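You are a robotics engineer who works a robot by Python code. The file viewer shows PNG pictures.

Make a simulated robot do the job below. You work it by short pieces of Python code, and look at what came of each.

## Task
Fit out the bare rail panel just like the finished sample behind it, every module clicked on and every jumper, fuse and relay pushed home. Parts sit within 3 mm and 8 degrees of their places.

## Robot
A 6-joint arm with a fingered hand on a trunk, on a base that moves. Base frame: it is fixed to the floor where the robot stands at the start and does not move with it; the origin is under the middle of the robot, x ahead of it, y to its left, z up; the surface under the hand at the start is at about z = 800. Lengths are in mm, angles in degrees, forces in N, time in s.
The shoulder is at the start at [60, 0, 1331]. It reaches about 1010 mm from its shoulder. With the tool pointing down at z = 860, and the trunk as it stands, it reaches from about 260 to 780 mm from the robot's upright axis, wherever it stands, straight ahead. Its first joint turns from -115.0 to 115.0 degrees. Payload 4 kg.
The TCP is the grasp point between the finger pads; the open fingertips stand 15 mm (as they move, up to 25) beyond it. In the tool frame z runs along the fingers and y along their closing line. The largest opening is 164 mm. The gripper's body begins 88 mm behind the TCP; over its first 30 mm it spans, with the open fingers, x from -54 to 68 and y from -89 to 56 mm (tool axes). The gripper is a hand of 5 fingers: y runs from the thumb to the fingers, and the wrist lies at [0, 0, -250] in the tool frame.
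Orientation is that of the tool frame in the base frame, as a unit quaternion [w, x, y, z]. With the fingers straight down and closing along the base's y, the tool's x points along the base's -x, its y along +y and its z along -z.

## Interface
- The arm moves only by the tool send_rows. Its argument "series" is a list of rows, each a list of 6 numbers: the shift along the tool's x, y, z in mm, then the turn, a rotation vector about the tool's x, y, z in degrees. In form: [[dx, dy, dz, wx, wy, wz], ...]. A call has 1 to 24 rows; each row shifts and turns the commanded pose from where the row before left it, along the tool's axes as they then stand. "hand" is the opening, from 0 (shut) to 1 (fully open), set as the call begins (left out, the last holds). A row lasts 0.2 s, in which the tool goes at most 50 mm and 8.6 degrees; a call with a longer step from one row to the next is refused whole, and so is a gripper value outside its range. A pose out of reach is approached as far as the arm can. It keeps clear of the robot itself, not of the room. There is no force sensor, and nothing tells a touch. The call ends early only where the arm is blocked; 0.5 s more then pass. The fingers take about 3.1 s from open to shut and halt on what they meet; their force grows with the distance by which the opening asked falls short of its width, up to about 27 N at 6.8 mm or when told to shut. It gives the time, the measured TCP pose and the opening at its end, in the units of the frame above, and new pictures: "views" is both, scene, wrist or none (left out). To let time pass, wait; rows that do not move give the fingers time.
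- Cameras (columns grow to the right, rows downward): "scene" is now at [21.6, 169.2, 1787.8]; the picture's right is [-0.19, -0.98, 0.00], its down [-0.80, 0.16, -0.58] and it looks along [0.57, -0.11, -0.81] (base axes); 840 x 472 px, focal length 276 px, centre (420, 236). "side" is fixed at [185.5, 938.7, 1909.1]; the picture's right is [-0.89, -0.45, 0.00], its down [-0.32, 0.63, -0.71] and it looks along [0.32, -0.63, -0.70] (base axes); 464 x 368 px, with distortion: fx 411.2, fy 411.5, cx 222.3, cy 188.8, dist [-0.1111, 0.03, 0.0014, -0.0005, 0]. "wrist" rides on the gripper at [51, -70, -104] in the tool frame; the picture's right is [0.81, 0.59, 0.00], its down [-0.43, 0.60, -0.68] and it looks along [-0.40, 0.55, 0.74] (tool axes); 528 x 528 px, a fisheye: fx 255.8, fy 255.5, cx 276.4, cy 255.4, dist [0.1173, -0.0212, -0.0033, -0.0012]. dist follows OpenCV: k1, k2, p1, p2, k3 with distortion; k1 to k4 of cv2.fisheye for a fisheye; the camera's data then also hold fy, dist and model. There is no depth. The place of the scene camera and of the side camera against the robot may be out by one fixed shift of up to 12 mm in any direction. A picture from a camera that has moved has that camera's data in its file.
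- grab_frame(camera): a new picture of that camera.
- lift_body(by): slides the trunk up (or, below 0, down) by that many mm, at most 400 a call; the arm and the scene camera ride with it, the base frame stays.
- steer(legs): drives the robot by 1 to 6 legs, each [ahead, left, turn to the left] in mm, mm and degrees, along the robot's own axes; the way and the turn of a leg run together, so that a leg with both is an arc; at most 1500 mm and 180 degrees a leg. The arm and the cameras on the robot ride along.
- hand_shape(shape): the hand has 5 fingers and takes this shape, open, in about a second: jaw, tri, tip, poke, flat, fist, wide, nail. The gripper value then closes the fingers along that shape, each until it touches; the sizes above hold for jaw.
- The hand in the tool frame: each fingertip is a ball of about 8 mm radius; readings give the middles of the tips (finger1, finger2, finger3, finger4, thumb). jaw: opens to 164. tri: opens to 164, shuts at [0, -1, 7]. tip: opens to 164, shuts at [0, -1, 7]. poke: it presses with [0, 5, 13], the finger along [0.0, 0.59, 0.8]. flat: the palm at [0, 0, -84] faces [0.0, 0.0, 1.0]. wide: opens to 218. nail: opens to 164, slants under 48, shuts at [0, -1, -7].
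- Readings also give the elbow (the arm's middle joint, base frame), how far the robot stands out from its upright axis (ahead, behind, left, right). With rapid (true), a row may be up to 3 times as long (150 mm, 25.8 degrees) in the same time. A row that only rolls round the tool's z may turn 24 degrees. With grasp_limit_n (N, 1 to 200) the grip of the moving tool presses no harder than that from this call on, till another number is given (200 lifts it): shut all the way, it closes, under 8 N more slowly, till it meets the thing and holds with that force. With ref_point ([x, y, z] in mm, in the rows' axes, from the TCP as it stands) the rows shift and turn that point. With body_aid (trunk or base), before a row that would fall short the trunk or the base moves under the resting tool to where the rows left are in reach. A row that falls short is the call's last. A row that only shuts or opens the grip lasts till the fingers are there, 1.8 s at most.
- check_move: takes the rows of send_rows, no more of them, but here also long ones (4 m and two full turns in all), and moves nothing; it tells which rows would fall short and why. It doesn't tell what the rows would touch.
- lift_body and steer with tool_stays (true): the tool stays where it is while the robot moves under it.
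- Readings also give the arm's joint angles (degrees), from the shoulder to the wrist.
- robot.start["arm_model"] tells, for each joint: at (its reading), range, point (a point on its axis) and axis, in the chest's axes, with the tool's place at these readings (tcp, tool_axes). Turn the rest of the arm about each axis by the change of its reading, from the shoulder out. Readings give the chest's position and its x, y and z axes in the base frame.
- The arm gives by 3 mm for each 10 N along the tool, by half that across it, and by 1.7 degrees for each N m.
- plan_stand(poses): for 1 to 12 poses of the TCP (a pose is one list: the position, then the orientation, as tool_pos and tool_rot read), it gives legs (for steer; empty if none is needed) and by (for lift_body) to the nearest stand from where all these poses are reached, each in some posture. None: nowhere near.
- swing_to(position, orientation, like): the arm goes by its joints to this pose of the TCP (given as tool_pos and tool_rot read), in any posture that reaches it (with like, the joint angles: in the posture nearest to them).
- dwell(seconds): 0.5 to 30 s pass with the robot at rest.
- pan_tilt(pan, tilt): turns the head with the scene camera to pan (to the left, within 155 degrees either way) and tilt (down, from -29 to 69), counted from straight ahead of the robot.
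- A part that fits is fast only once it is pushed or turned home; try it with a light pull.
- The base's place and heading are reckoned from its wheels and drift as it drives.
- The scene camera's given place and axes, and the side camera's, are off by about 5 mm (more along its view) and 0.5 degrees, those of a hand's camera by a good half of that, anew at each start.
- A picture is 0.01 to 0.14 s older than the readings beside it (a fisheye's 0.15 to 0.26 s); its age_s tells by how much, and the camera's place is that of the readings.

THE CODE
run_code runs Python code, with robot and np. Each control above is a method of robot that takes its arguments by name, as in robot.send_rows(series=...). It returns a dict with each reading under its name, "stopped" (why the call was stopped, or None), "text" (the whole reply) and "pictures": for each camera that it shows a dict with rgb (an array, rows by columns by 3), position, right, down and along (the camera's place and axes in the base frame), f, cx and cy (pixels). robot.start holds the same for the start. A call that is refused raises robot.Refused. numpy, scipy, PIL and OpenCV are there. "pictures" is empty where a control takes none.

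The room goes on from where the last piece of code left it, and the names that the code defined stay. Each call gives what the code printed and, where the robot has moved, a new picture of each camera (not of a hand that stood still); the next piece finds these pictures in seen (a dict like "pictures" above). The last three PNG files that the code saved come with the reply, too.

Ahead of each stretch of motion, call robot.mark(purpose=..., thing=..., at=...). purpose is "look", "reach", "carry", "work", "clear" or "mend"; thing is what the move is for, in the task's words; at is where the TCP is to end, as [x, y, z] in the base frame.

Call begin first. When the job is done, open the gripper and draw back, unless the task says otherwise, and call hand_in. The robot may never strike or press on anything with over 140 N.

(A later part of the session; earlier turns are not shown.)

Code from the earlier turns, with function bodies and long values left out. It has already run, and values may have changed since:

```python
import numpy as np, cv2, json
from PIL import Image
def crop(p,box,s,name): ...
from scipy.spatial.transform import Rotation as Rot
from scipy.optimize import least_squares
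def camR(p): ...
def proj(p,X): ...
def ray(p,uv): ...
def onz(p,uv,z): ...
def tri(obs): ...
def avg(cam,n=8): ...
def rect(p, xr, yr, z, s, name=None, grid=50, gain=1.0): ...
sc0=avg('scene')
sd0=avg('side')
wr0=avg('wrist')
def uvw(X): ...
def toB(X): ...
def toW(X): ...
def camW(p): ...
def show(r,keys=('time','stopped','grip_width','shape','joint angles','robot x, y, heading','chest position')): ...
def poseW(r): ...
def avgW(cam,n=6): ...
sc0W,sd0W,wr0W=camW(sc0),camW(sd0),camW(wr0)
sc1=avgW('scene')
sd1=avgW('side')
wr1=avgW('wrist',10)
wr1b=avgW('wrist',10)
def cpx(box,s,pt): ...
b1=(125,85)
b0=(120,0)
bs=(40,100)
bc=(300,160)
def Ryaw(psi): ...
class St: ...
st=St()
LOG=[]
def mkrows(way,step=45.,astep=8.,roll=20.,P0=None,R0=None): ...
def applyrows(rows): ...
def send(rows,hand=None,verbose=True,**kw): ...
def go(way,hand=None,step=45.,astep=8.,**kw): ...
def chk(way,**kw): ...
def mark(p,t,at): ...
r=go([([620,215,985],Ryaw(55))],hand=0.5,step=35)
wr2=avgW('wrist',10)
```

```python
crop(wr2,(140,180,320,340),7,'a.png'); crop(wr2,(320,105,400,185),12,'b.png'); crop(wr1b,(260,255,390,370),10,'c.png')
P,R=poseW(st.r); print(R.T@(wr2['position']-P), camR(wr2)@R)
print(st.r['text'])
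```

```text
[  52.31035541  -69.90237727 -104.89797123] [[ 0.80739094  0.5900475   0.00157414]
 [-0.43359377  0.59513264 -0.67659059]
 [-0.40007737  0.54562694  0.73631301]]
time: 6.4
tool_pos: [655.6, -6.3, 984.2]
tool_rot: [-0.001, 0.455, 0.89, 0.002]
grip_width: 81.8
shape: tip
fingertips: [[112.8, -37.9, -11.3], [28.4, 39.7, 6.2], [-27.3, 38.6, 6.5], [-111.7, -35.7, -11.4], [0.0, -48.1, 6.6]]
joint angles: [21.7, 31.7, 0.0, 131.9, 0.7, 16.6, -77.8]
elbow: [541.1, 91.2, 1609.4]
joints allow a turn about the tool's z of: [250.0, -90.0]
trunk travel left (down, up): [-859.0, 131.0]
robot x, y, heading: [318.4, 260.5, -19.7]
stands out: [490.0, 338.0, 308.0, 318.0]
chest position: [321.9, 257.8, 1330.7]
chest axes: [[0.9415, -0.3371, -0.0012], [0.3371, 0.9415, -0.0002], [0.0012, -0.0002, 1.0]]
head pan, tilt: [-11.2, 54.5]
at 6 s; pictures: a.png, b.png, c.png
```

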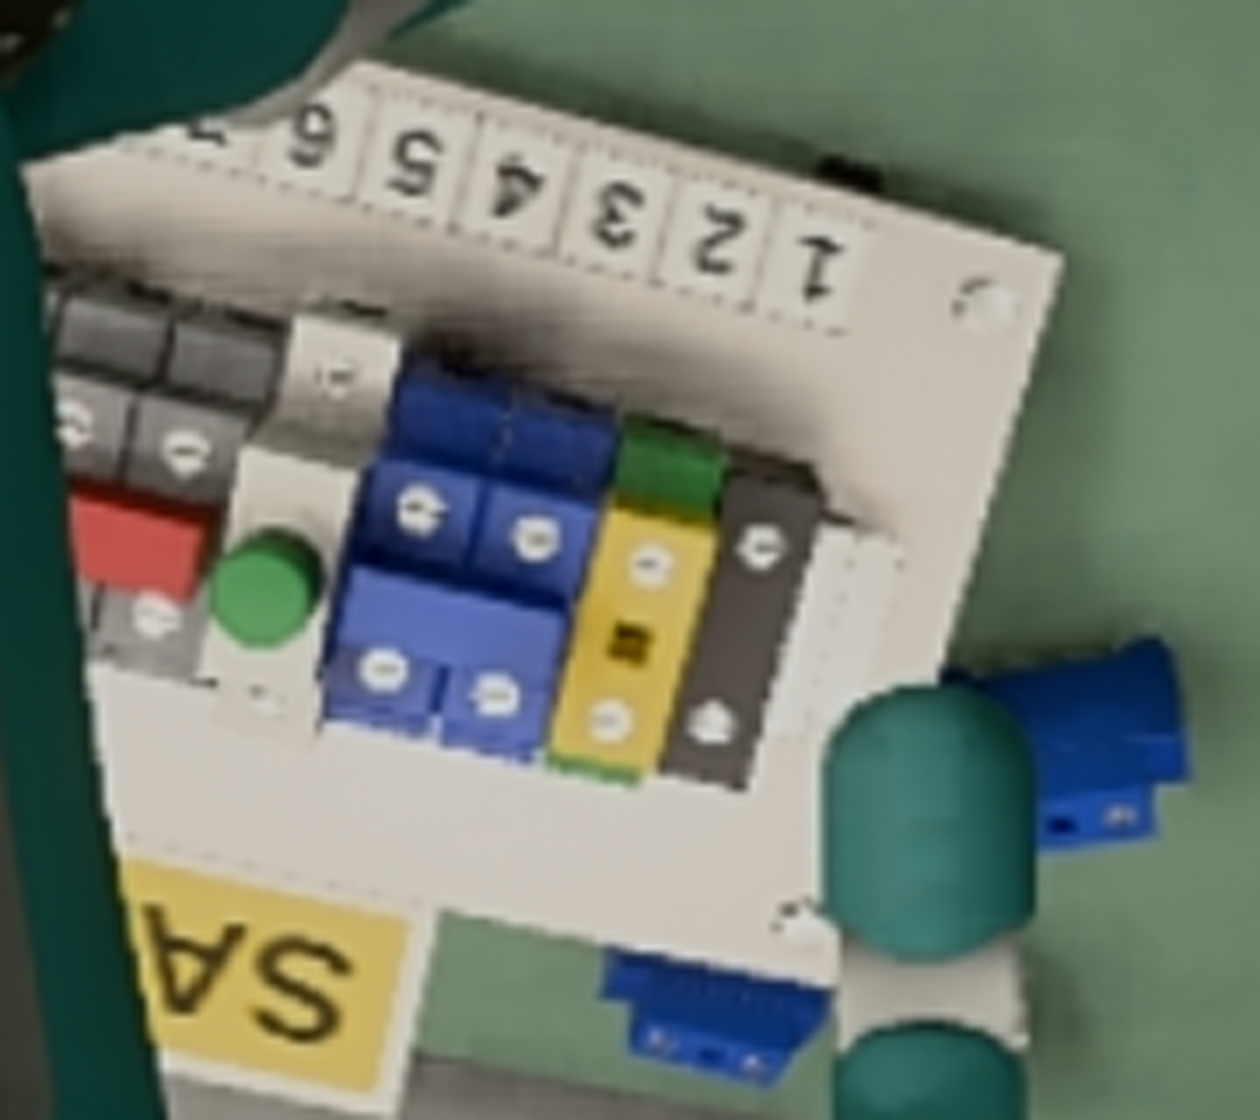

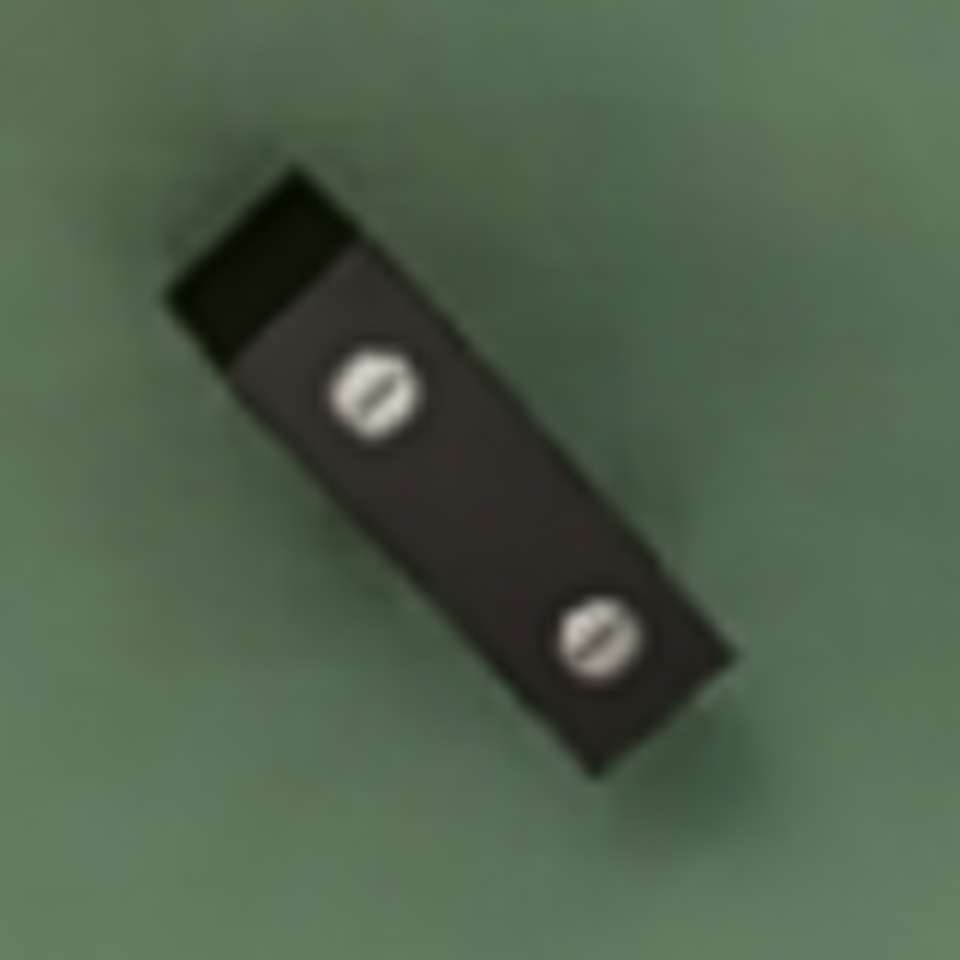

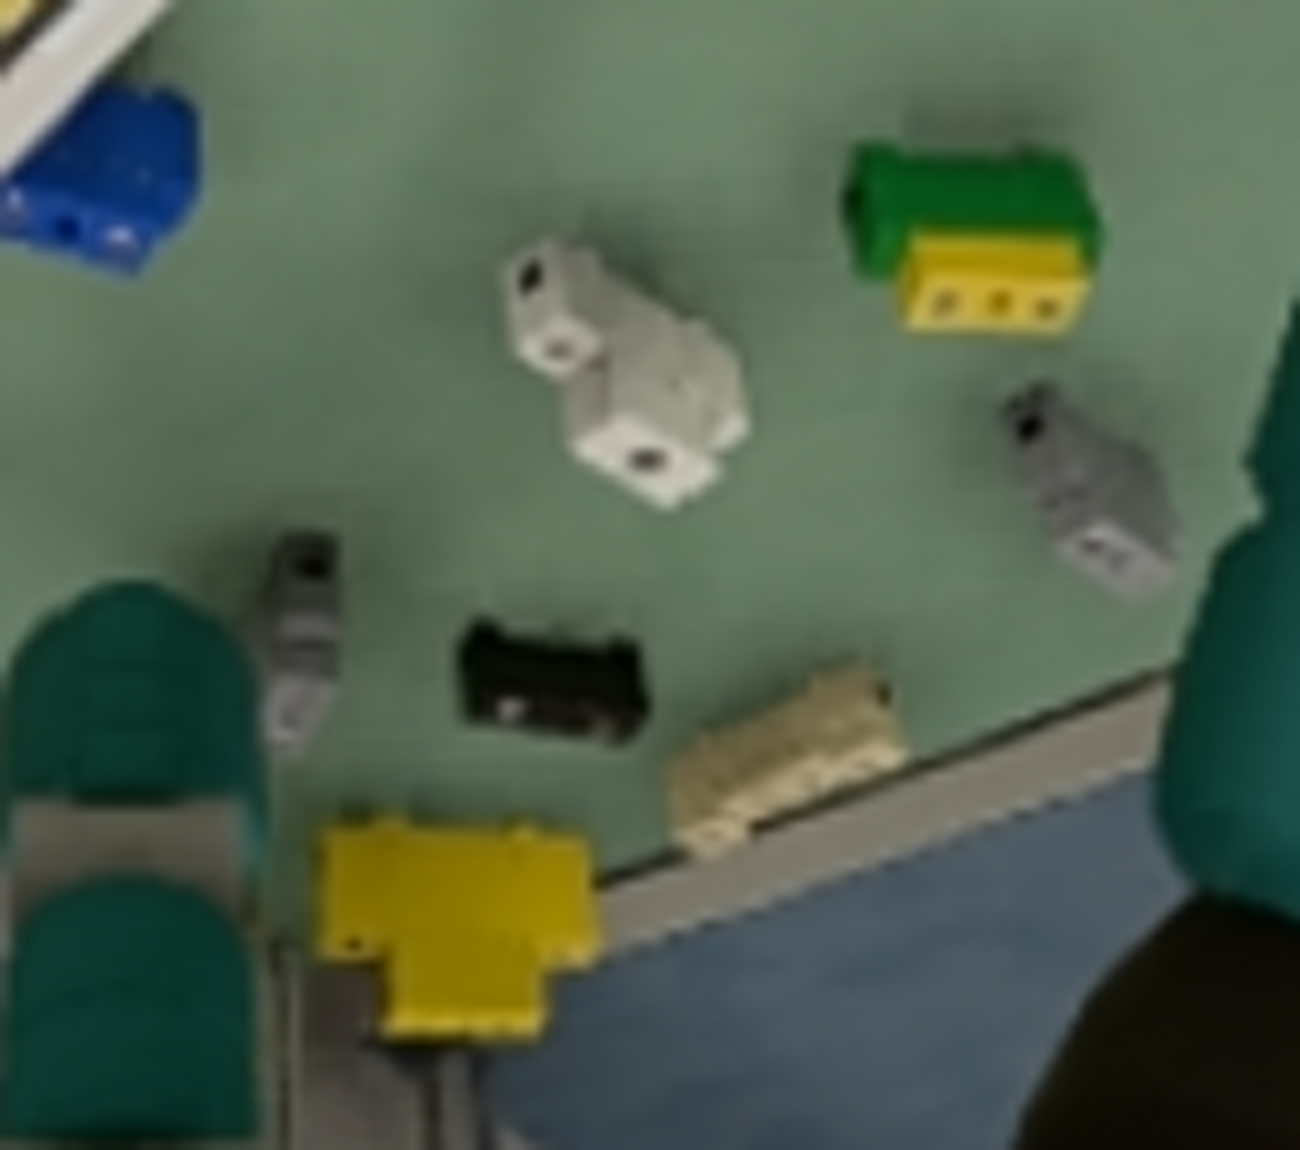

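```python
g=robot.grab_frame(camera='wrist'); print(g['text']); print({k:v for k,v in g['pictures']['wrist'].items() if k!='rgb'})
g2=robot.grab_frame(camera='wrist'); print(g2['pictures']['wrist']['position'], seen['wrist']['position'])
c=robot.check_move(series=[[0,0,0,0,0,0]]); print(c['text'])
A=(140,180)
def T(nm,*obs):
    X,e=tri(obs); print(nm,np.round(X,1),np.round(np.array(e).ravel(),1)); return X
sFL=T('FL',(wr1,cpx(b1,6,(1053,877))),(wr2,cpx(A,7,(1064,256))))
sg=T('green cap',(wr1,cpx(b1,6,(730,873))),(wr2,cpx(A,7,(262,598))))
s1=T('PE screw f',(wr1,cpx(b1,6,(873,940))),(wr2,cpx(A,7,(650,565))))
s2=T('PE screw b',(wr1,cpx(b1,6,(808,1005))),(wr2,cpx(A,7,(610,720))))
s3=T('b3 f',(wr1,cpx(b1,6,(834,900))),(wr2,cpx(A,7,(537,538))))
s4=T('b4 f',(wr1,cpx(b1,6,(793,858))),(wr2,cpx(A,7,(420,508))))
s6=T('g6 f',(wr1,cpx(b1,6,(707,770))),(wr2,cpx(A,7,(186,452))))
k1=T('black screw 1',(wr1b,cpx((0,0),2,(716,422))),(wr2,cpx((320,105),12,(375,393))))
k2=T('black screw 2',(wr1b,cpx((0,0),2,(719,448))),(wr2,cpx((320,105),12,(598,637))))
pBL=T('panel BL',(wr1b,cpx((0,0),2,(744,375))),(wr2,cpx((0,0),2.5,(873,226))))
crop(wr1b,(335,165,395,235),14,'a.png')
```

```text
taken
{'position': array([ 568.3,   -5.3, 1089.1]), 'right': array([0.0055, 1.    , 0.0029]), 'down': array([ 0.7363, -0.006 ,  0.6766]), 'along': array([ 0.6766, -0.0015, -0.7363]), 'f': 255.8, 'cx': 276.4, 'cy': 255.4, 'fy': 255.5, 'dist': array([ 0.1173, -0.0212, -0.0033, -0.0012]), 'model': 'fisheye', 'age_s': 0.19}
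[ 568.3   -5.3 1089.1] [ 568.3   -5.3 1089.1]
every row is in reach
fingertips at the last pose, as now bent (base frame): [[560.0, 66.0, 995.0], [671.0, 41.0, 978.0], [704.0, -4.0, 978.0], [692.0, -116.0, 995.0], [616.0, -33.0, 977.0]]
FL [708.  266.2 812.4] [ 0.4 -1.   0.3  1.6]
green cap [740.2 148.8 910.7] [ 0.3 -1.3  0.5  1.9]
PE screw f [736.1 203.7 888.1] [ 0.2 -0.9  0.3  1.3]
PE screw b [759.4 203.7 900.9] [ 0.2 -0.8  0.3  1.1]
b3 f [736.1 185.6 888.2] [ 0.2 -0.8  0.3  1.3]
b4 f [735.7 167.  888.6] [ 0.3 -1.   0.3  1.5]
g6 f [734.9 130.4 890. ] [ 0.4 -1.1  0.3  1.6]
black screw 1 [587.8 286.2 819.7] [ 0.8 -1.  -0.2  2.2]
black screw 2 [599.3 316.7 819.7] [ 0.4 -0.6 -0.   1.3]
panel BL [544.3 266.7 802.6] [ 0.5 -0.4 -0.3  1.1]
at 6 s; pictures: scene, wrist, side, a.png
```

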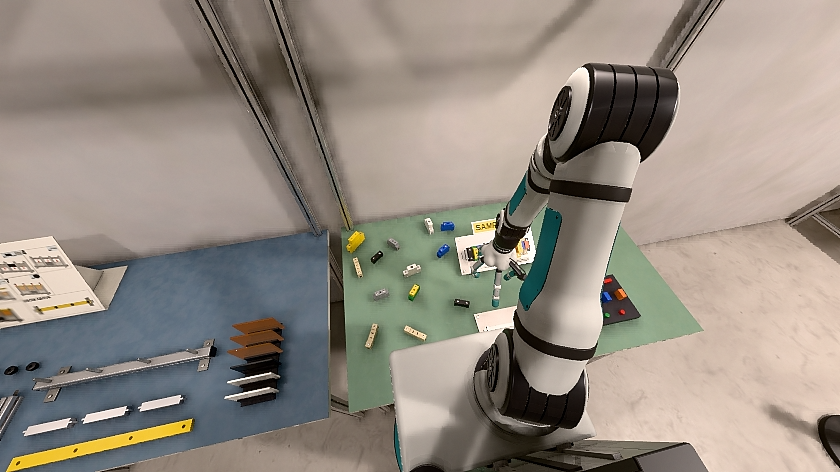

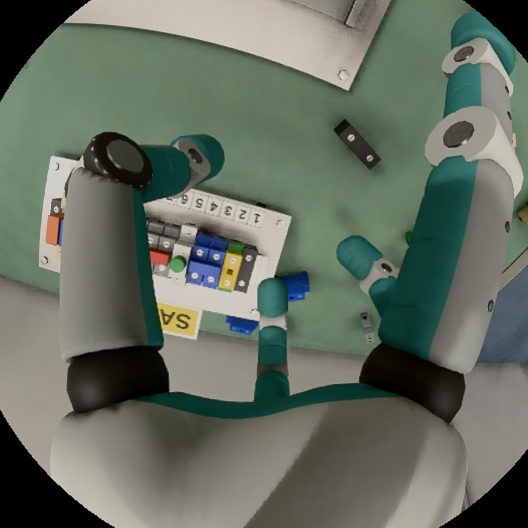

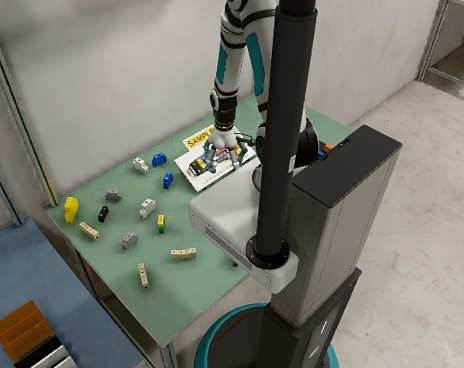

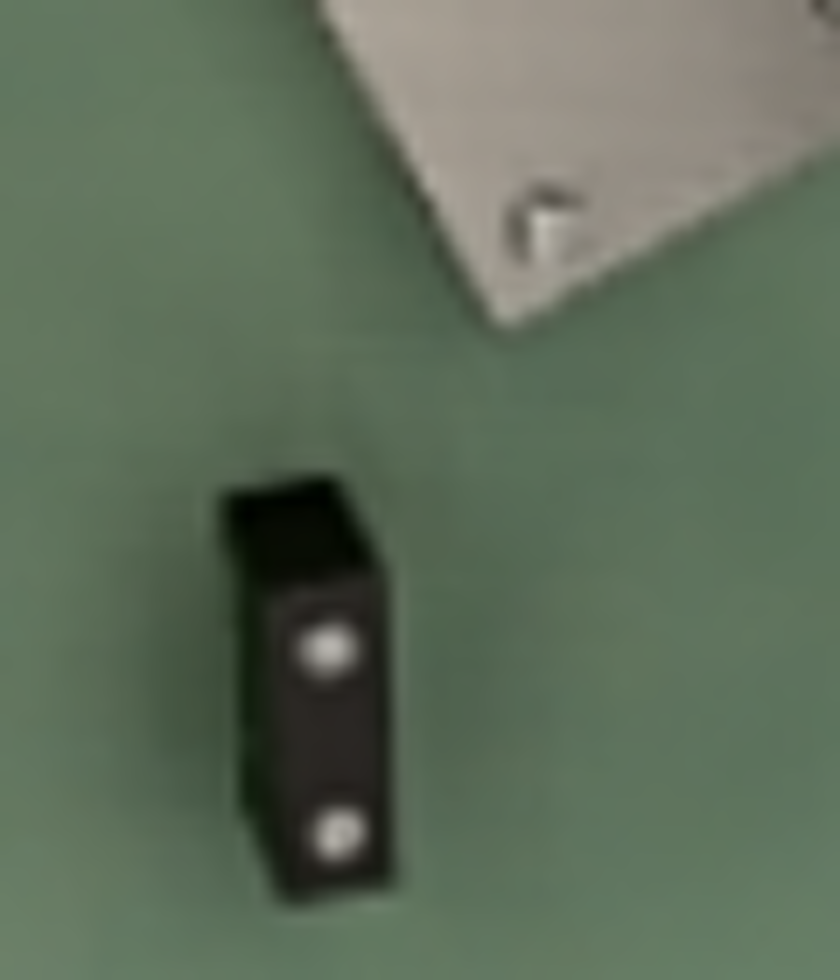

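```python
from scipy.ndimage import map_coordinates, gaussian_filter
def box(a0,a1,b0,b1,z0,z1): return np.array([[a0,b0,z0],[a1,b1,z1]],float)
def boxedges(bx):
    lo,hi=bx; E=[]
    for ax in range(3):
        o=[i for i in range(3) if i!=ax]
        for s in (0,1):
            for t in (0,1):
                p=np.zeros(3); p[o[0]]=bx[s][o[0]]; p[o[1]]=bx[t][o[1]]; q=p.copy(); p[ax]=lo[ax]; q[ax]=hi[ax]; E.append((p,q))
    return E
def hidden(X,C,boxes,eps=0.15):
    # X pts (n,3), C cam in the same frame
    h=np.zeros(len(X),bool); d=C-X
    with np.errstate(divide='ignore',invalid='ignore'):
        for bx in boxes:
            t0=(bx[0]+eps-X)/d; t1=(bx[1]-eps-X)/d
            tn=np.minimum(t0,t1).max(1); tf=np.maximum(t0,t1).min(1)
            h|=(tf>np.maximum(tn,0))&(tn<1)
    return h
def inside(X,boxes):
    h=np.zeros(len(X),bool)
    for bx in boxes: h|=((X>bx[0]-1e-6)&(X<bx[1]+1e-6)).all(1)
    return h
def edgepts(boxes,step=1.5,real=True,skip=1.0,N=None):
    X=[];D=[];ns=[];k=0
    for bx in boxes:
        for p,q in boxedges(bx):
            L=np.linalg.norm(q-p); n=max(2,int(L/step)) if N is None else N[k]; ns.append(n); k+=1
            s=min(skip/L,0.25); t=np.linspace(s,1-s,n)[:,None]
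            X.append(p+(q-p)*t); D.append(np.repeat(((q-p)/L)[None],n,0))
    return np.vstack(X),np.vstack(D),ns
def realedge(X,D,boxes):
    ax=np.abs(D).argmax(1); cnt=np.zeros(len(X),int); I=np.eye(3); e1=I[(ax+1)%3]; e2=I[(ax+2)%3]
    for s in(-1,1):
        for t in(-1,1): cnt+=inside(X+0.05*(s*e1+t*e2),boxes)
    return cnt%2==1
def Tf(P,R):
    M=np.eye(4); M[:3,:3]=R; M[:3,3]=P; return M
def app(M,X): return np.asarray(X)@M[:3,:3].T+M[:3,3]
def D6(x): return Tf(x[:3],Rot.from_rotvec(np.radians(x[3:6])).as_matrix())
def Rz(a): return Rot.from_euler('z',a,degrees=True).as_matrix()
def overlay(p,items,name,s=6,bx=None,pad=12,gain=1.0,gamma=1.0,both=False):
    # items: list of (M, boxes[,extra pts])
    U=[]
    for it in items:
        M,B=it[0],it[1]; X,D,_=edgepts(B,0.9,skip=0); k=realedge(X,D,B); X=X[k]
        Xw=app(M,X); k=np.ones(len(X),bool)
        for it2 in items:
            Mi=np.linalg.inv(it2[0]); k&=~hidden(app(Mi,Xw),app(Mi,p['position']),it2[1])
        U.append(proj(p,Xw[k]))
        if len(it)>2: U.append(proj(p,app(M,np.array(it[2],float))))
    U=np.vstack(U); H,W=p['rgb'].shape[:2]
    if bx is None: bx=(max(0,int(U[:,0].min())-pad),max(0,int(U[:,1].min())-pad),min(W,int(U[:,0].max())+pad),min(H,int(U[:,1].max())+pad))
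    if s is None: s=min(12,int(1000/max(bx[2]-bx[0],bx[3]-bx[1])))
    im=cv2.resize(np.ascontiguousarray(p['rgb'][bx[1]:bx[3],bx[0]:bx[2]]),None,fx=s,fy=s,interpolation=cv2.INTER_CUBIC)
    im=np.clip(255*(im/255.)**gamma*gain,0,255).astype(np.uint8); raw=im.copy()
    for u in U:
        cv2.circle(im,(int(round((u[0]-bx[0]+.5)*s-.5)),int(round((u[1]-bx[1]+.5)*s-.5))),1,(255,0,255),-1)
    if both: im=np.hstack([raw,im])
    if name: Image.fromarray(im).save(name)
    return im
def pnp(p,X,uv,M0):
    f=lambda x:(proj(p,app(M0@D6(x),X))-uv).ravel()
    s=least_squares(f,np.zeros(6)); print('pnp res',np.round(s.fun,2)); return M0@D6(s.x)
# sample frame: x along module length (away), y along rail (left), z up from plate top
Ms0=Tf([773,105,852],Rot.from_euler('y',-29.5,degrees=True).as_matrix())
C4=np.array([[-75,-160,0],[-75,160,0],[75,160,0],[75,-160,0]],float)
Ms1=pnp(wr1,C4[:3],np.array([cpx(b1,6,(345,68)),cpx(b1,6,(1053,877)),cpx(b1,6,(745,1194))]),Ms0)
Ms0w=pnp(wr0W,C4[:3],np.array([cpx(b0,3.5,(181,713)),cpx(b0,3.5,(407,1060)),cpx(b0,3.5,(238,1166))]),Ms0)
Ms2=pnp(wr2,C4,np.array([cpx((0,0),2.5,(128,390)),cpx(A,7,(1064,256)),cpx(A,7,(893,1000)),cpx((0,0),2.5,(97,665))])[[0,1,1,3]] if False else np.array([cpx((0,0),2.5,(128,390)),cpx(A,7,(1064,256)),cpx((0,0),2.5,(97,665))]),Ms0) if False else pnp(wr2,C4[[0,1,3]],np.array([cpx((0,0),2.5,(128,390)),cpx(A,7,(1064,256)),cpx((0,0),2.5,(97,665))]),Ms0)
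for M in(Ms0w,Ms1,Ms2): print(np.round(M[:3,3],1),np.round(Rot.from_matrix(M[:3,:3]).as_euler('xyz',degrees=True),1))
PITCH=18.2
def modboxes(kind,w=8.9):
    L,H,Lt,Ht=DIM[kind]; B=[box(-L/2,L/2,-w,w,FOOT,H),box(-FO,-FI,-w,w,0,FOOT),box(FI,FO,-w,w,0,FOOT)]
    if Lt: B.append(box(-Lt/2,Lt/2,-w,w,H,Ht))
    return B
FOOT=5;FO=25;FI=18.3
DIM=dict(clamp=(54,28,0,0),term=(60,32,40,45),fuse=(72,34,36,54),sock=(80,28,0,0),yel=(90,45,48,72))
ORDER=['clamp','term','term','term','fuse','term','term','term','fuse','sock','yel','sock','sock','clamp']
def sample_items(M,z0=5):
    return [(M,[box(-75,75,-160,160,-3,0)])]+[(M@Tf([0,(6.5-i)*PITCH,z0],np.eye(3)),modboxes(k)) for i,k in enumerate(ORDER)]
overlay(wr1,sample_items(Ms1),'a.png',6); overlay(wr0W,sample_items(Ms0w),'b.png',8); overlay(wr2,sample_items(Ms2),'c.png',5);
```

```text
pnp res [ 0.03  0.06  0.13 -0.18 -0.16  0.11]
pnp res [-0.  0.  0. -0.  0.  0.]
pnp res [-0. -0. -0. -0.  0. -0.]
[769.1 101.1 864.7] [ -2.1 -29.6   0.3]
[766.9 107.6 873.1] [ -8.3 -28.2   1.5]
[763.7  99.6 862.3] [  3.4 -30.1   0.3]
at 6 s; pictures: a.png, b.png, c.png
```

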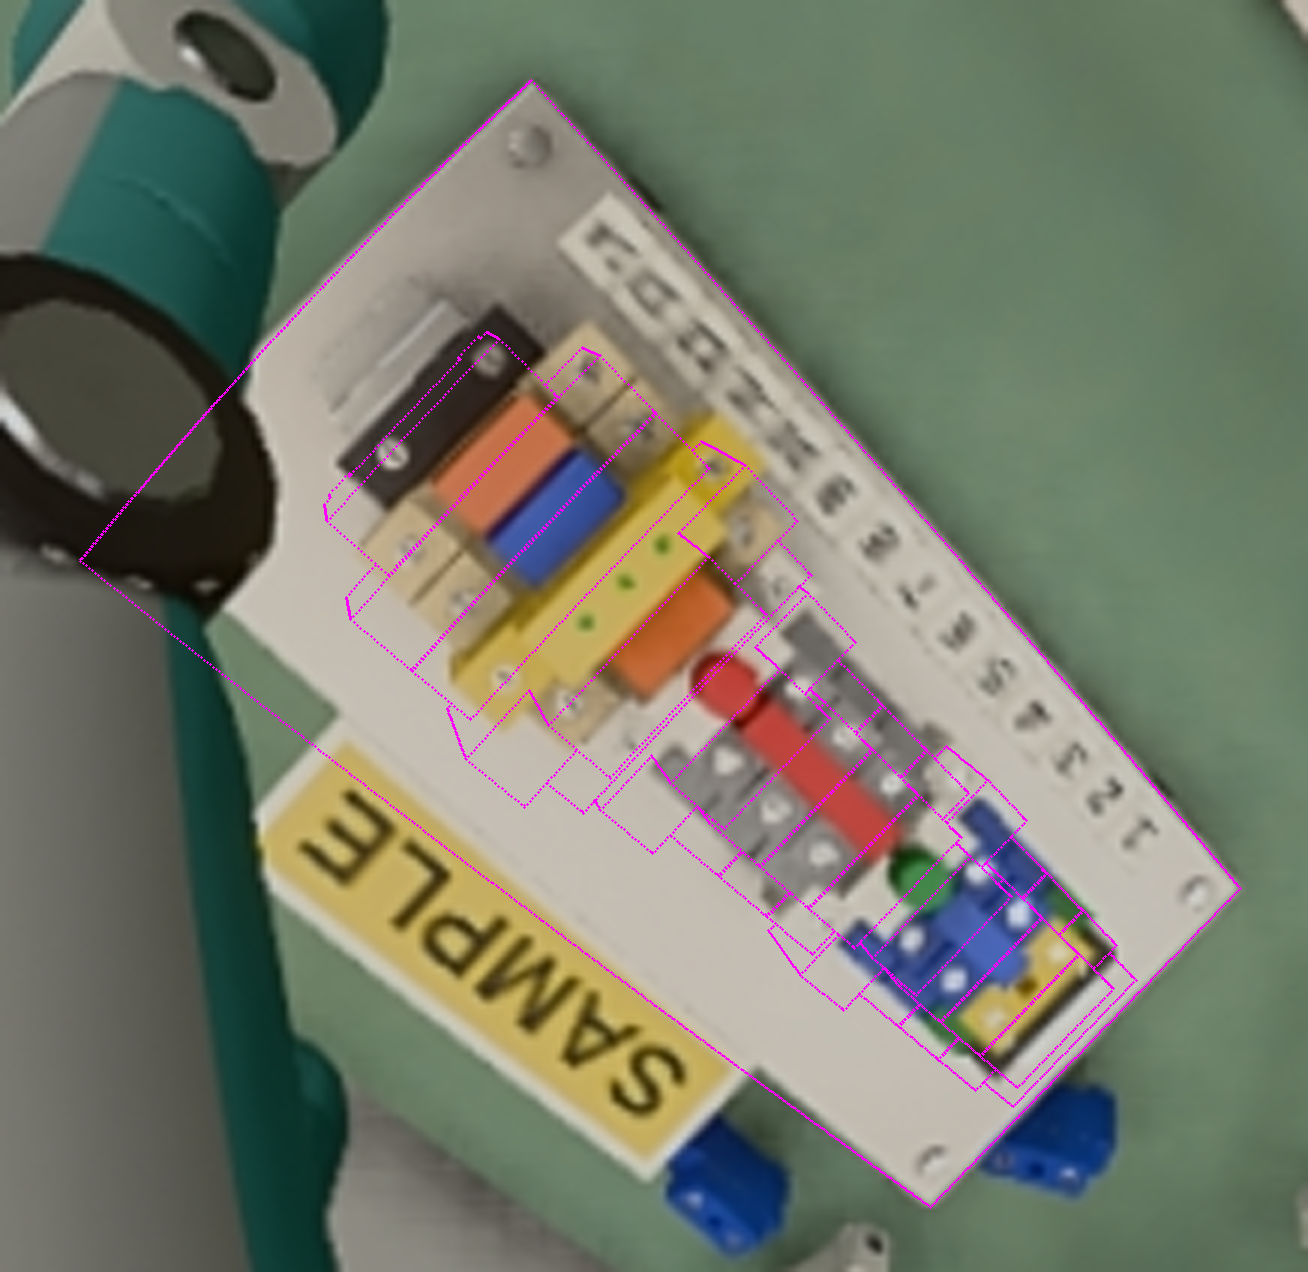

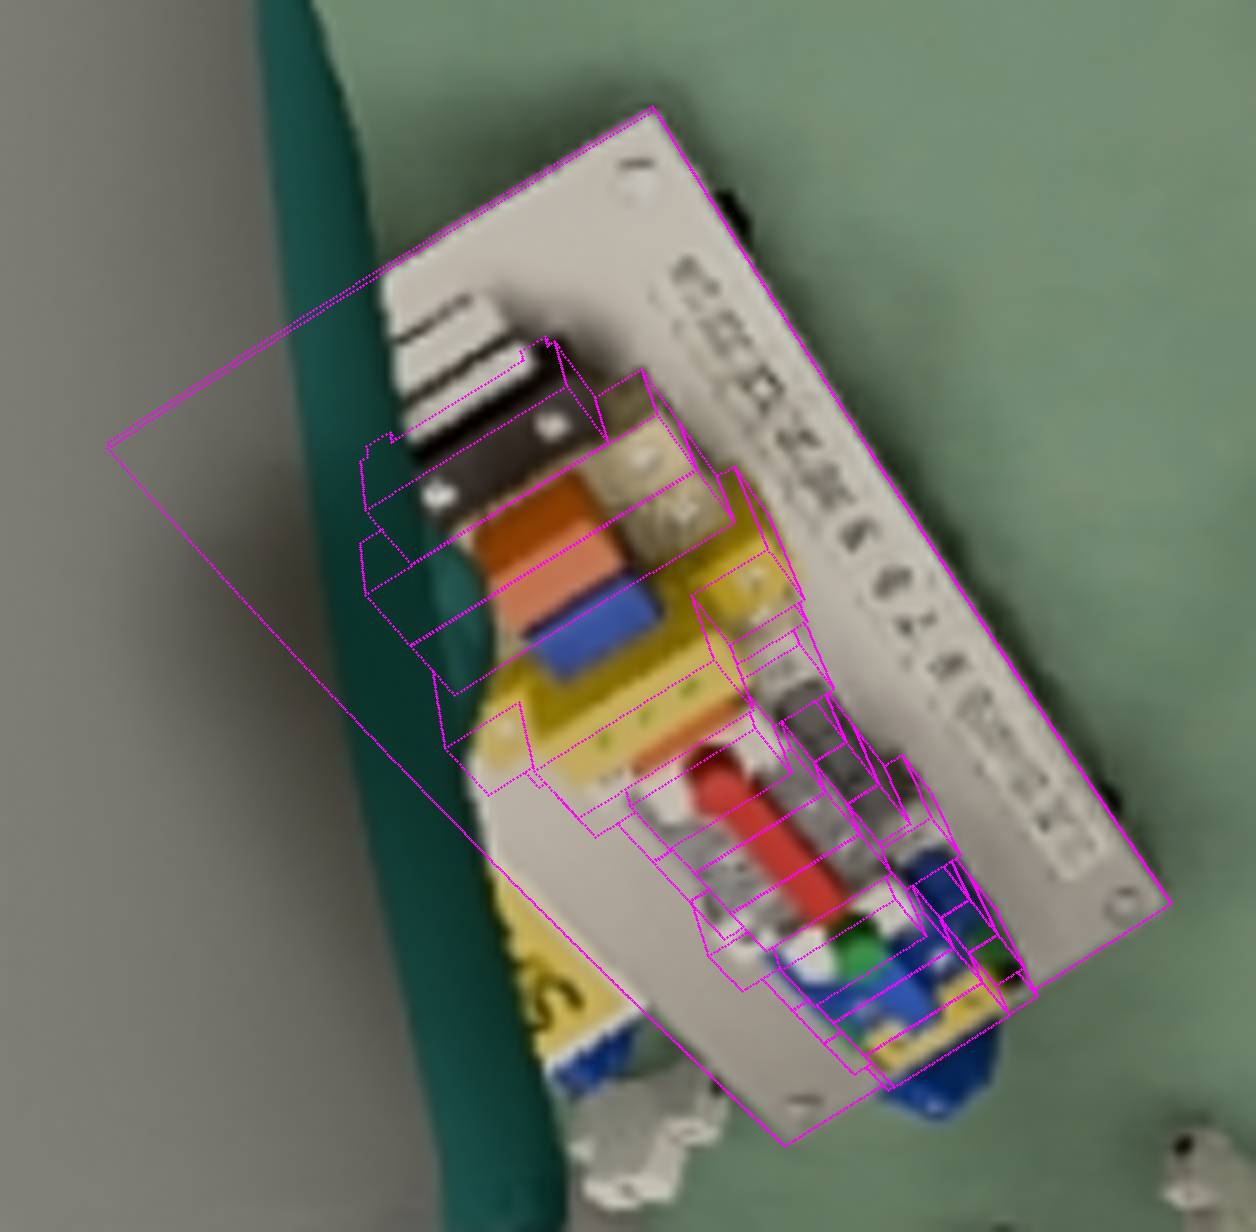

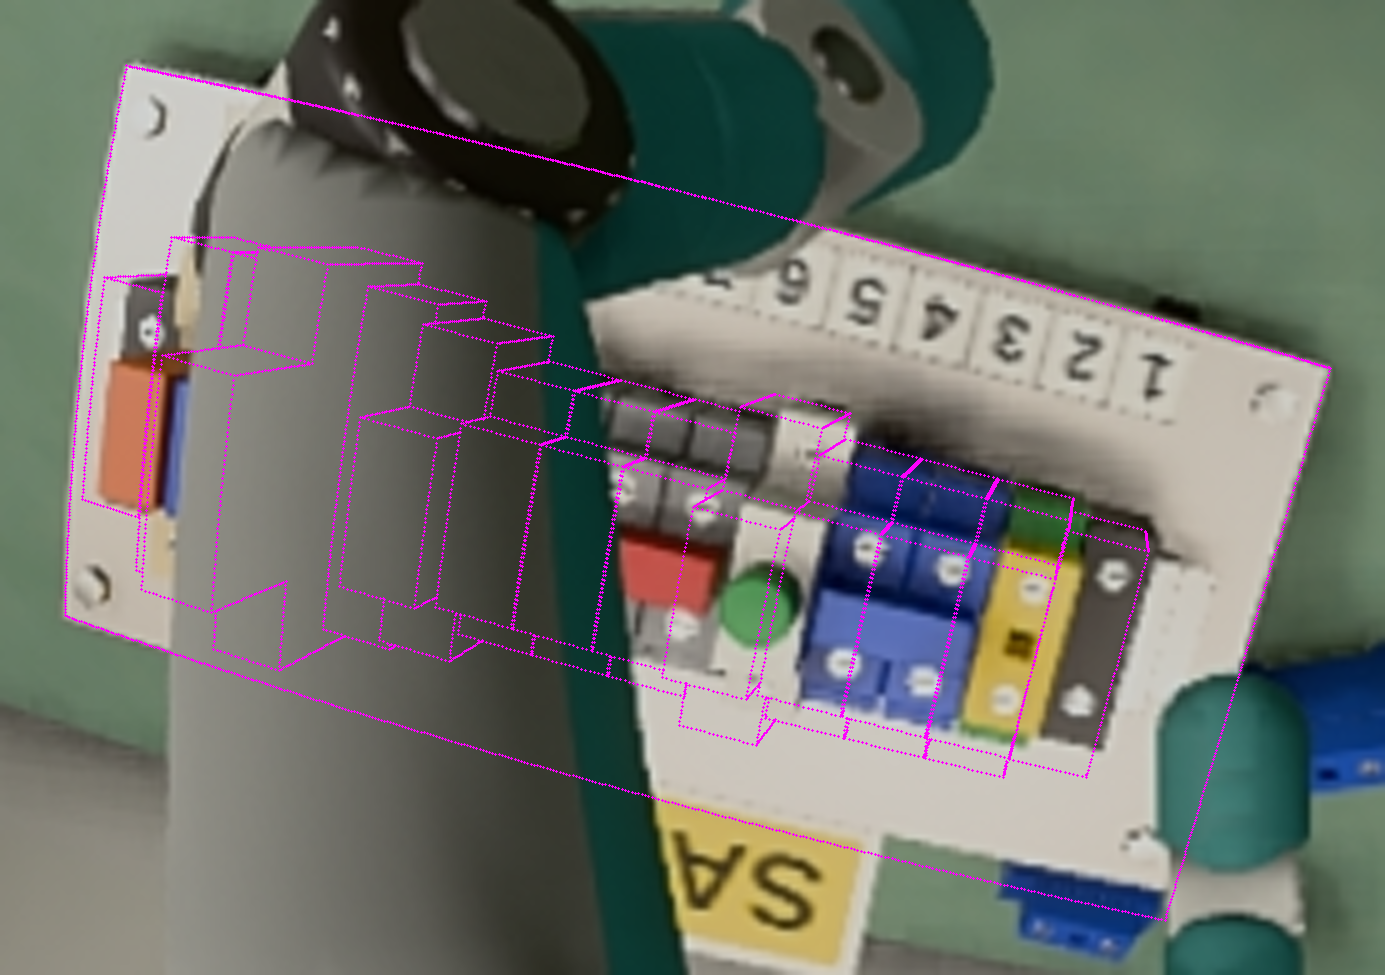

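```python
def camT(p): return Tf(p['position'],Rot.from_matrix(camR(p).T).as_matrix())
def withT(p,M):
    q=dict(p); q['position']=M[:3,3].copy(); q['right'],q['down'],q['along']=M[:3,0].copy(),M[:3,1].copy(),M[:3,2].copy(); return q
class Par:
    def __init__(s): s.n=[];s.v=[];s.sig=[];s.idx={}
    def add(s,name,v,sig):
        v=np.atleast_1d(np.array(v,float)); sig=np.broadcast_to(np.array(sig,float),v.shape)
        s.idx[name]=slice(len(s.v),len(s.v)+len(v)); s.v+=list(v); s.sig+=list(sig)
    def get(s,x): return {k:(x[i] if i.stop-i.start>1 else x[i.start]) for k,i in s.idx.items()}
Y=lambda i,q:(7.5-i)*q['pitch']+q['y0']
def spt(k,q):
    t,i,s=k
    if t=='c': return [i*q['Lx']/2,s*q['Ly']/2,0]
    return [s*q['s_'+t]+q['x0'],Y(i,q),q['h_'+t]]
O1={('c',-1,-1):(345,68),('c',-1,1):(1053,877),('c',1,1):(745,1194),('clamp',14,-1):(304,345),('clamp',14,1):(205,442),('sock',13,-1):(403,355),('sock',13,1):(224,538),('sock',12,-1):(455,411),('sock',12,1):(277,592),('ysh',11,-1):(528,456),('ysh',11,1):(317,664),('led',11,-1):(476,533),('led',11,0):(438,570),('led',11,1):(400,610),('sock',10,-1):(560,521),('sock',10,1):(383,692),('wsh',9,-1):(590,574),('wsh',9,1):(444,726),('cap',9,0):(538,676),('term',8,-1):(614,677),('term',8,1):(541,747),('term',7,-1):(660,722),('term',7,1):(589,796),('term',6,-1):(707,770),('term',6,1):(636,843),('wsh',5,-1):(768,763),('wsh',5,1):(637,907),('cap',5,0):(730,873),('term',4,-1):(793,858),('term',4,1):(725,927),('term',3,-1):(834,900),('term',3,1):(767,968),('term',2,-1):(873,940),('term',2,1):(808,1005)}
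O1={k:cpx(b1,6,v) for k,v in O1.items()}
O2={('c',-1,1):(1064,256),('clamp',1,-1):(762,546),('clamp',1,1):(711,722),('term',2,-1):(650,565),('term',2,1):(610,720),('term',3,-1):(537,538),('term',3,1):(496,695),('term',4,-1):(420,508),('term',4,1):(382,668),('wsh',5,-1):(338,376),('wsh',5,1):(262,700),('cap',5,0):(262,598),('term',6,-1):(186,452),('term',6,1):(156,618),('term',7,-1):(72,424)}
O2={k:cpx(A,7,v) for k,v in O2.items()}
O2.update({k:cpx((0,0),2.5,v) for k,v in {('c',-1,-1):(128,390),('c',1,-1):(97,665),('clamp',14,-1):(140,523)}.items()})
O0={k:cpx(b0,3.5,v) for k,v in {('c',-1,-1):(181,713),('c',-1,1):(407,1060),('c',1,1):(238,1166),('clamp',14,-1):(137,849),('clamp',14,1):(88,880),('sock',13,-1):(179,864),('sock',12,-1):(197,887),('ysh',11,-1):(224,917),('led',11,-1):(199,964),('led',11,0):(180,975),('led',11,1):(162,987),('cap',9,0):(204,1001),('cap',5,0):(269,1079)}.items()}
PO=[{(1,-1):cpx(b0,3.5,(452,617)),(-1,-1):cpx(b0,3.5,(742,540)),(-1,1):cpx(b0,3.5,(810,969)),(1,1):cpx(b0,3.5,(610,1010))},
    {(1,-1):cpx((0,0),2,(535,50)),(1,1):cpx((335,165),14,(508,333))},{(1,1):cpx((0,0),2.5,(873,226))}]
KO=[{},{-1:cpx((335,165),14,(328,648)),1:cpx((335,165),14,(339,833))},{-1:cpx((320,105),12,(375,393)),1:cpx((320,105),12,(598,637))}]
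pr=Par(); pr.add('mount',np.zeros(6),[2.5]*3+[.35]*3)
for i in range(3): pr.add('v%d'%i,np.zeros(6),[.7]*3+[.12]*3)
pr.add('odo',np.zeros(3),[8,8,.6]); pr.add('S',[773,105,852,-29.5,0],[30,30,30,5,3]); pr.add('Pn',[473,105,803,0],[30,30,10,3]); pr.add('K',[594,300,828,70],[30,30,30,20])
for k,v in dict(Lx=150,Ly=320,pitch=18.2,y0=0,x0=0).items(): pr.add(k,v,10)
for t,(s_,h) in dict(clamp=(15,33),sock=(30,33),ysh=(36,50),led=(12,77),wsh=(27,40),cap=(0,70),term=(13,51)).items(): pr.add('s_'+t,s_,20); pr.add('h_'+t,h,30)
VV=[wr0W,wr1,wr2]
def cams(q):
    out=[]
    for i,p in enumerate(VV):
        M=camT(p)@D6(q['v%d'%i])@D6(q['mount'])
        if i==0: M=Tf([q['odo'][0]+600,q['odo'][1]+100,0],Rz(q['odo'][2]))@Tf([-600,-100,0],np.eye(3))@M
        out.append(withT(p,M))
    return out
def MS(q): return Tf(q['S'][:3],Rz(q['S'][4])@Rot.from_euler('y',q['S'][3],degrees=True).as_matrix())
def res(x):
    q=pr.get(x); cs=cams(q); R_=[]
    for c,O,Pn,K in zip(cs,(O0,O1,O2),PO,KO):
        R_.append((proj(c,app(MS(q),np.array([spt(k,q) for k in O])))-np.array(list(O.values()))).ravel()/0.3)
        R_.append((proj(c,app(Tf(q['Pn'][:3],Rz(q['Pn'][3])),np.array([[a*q['Lx']/2,b*q['Ly']/2,0] for a,b in Pn])))-np.array(list(Pn.values()))).ravel()/0.4)
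        if K: R_.append((proj(c,app(Tf(q['K'][:3],Rz(q['K'][3])),np.array([[a*q['s_clamp'],0,0] for a in K])))-np.array(list(K.values()))).ravel()/0.2)
    return np.concatenate(R_+[(x-np.array(pr.v))/np.array(pr.sig)])
s=least_squares(res,np.array(pr.v),loss='soft_l1'); q0=pr.get(s.x); sd=pr.get(np.sqrt(np.diag(np.linalg.inv(s.jac.T@s.jac))))
for k in q0: print(k,np.round(q0[k],2),'+-',np.round(sd[k],2))
print(np.sqrt(np.mean(s.fun**2)))
cs=cams(q0); PITCH=q0['pitch']
overlay(cs[1],sample_items(MS(q0)),'a.png',6); overlay(cs[0],sample_items(MS(q0)),'b.png',8); overlay(cs[2],sample_items(MS(q0)),'c.png',5);
```

```text
mount [ 2.81  0.52  1.15 -0.3   0.48 -0.07] +- [3.18 2.34 2.64 0.19 0.3  0.3 ]
v0 [-0.01  0.46 -0.54  0.    0.    0.02] +- [0.7  0.87 0.93 0.11 0.11 0.12]
v1 [ 0.23 -0.67  0.24  0.01  0.02  0.  ] +- [0.73 0.92 0.72 0.1  0.1  0.1 ]
v2 [-0.07  0.14  0.3  -0.04  0.01 -0.02] +- [0.69 0.69 0.75 0.12 0.11 0.1 ]
odo [ 0.46 -0.98 -0.18] +- [2.43 2.37 0.2 ]
S [ 7.6754e+02  1.1009e+02  8.5734e+02 -2.9730e+01  2.0000e-01] +- [2.05 2.29 3.49 0.33 0.39]
Pn [4.7141e+02 1.0886e+02 8.1040e+02 4.5000e-01] +- [2.85 3.14 3.76 0.4 ]
K [590.57 301.91 829.2   68.47] +- [2.59 3.28 3.9  0.61]
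Lx 147.56 +- 1.03
Ly 319.15 +- 2.2
pitch 17.95 +- 0.12
y0 -0.36 +- 0.39
x0 -0.48 +- 0.39
s_clamp 15.99 +- 0.18
h_clamp 30.57 +- 0.88
s_sock 30.31 +- 0.3
h_sock 36.74 +- 1.19
s_ysh 34.84 +- 0.41
h_ysh 48.93 +- 1.3
s_led 11.87 +- 0.29
h_led 74.96 +- 1.14
s_wsh 27.06 +- 0.33
h_wsh 34.35 +- 1.28
s_cap 0.0 +- 20.0
h_cap 64.04 +- 1.31
s_term 13.08 +- 0.13
h_term 47.96 +- 0.95
1.0151349027302201
at 6 s; pictures: a.png, b.png, c.png
```

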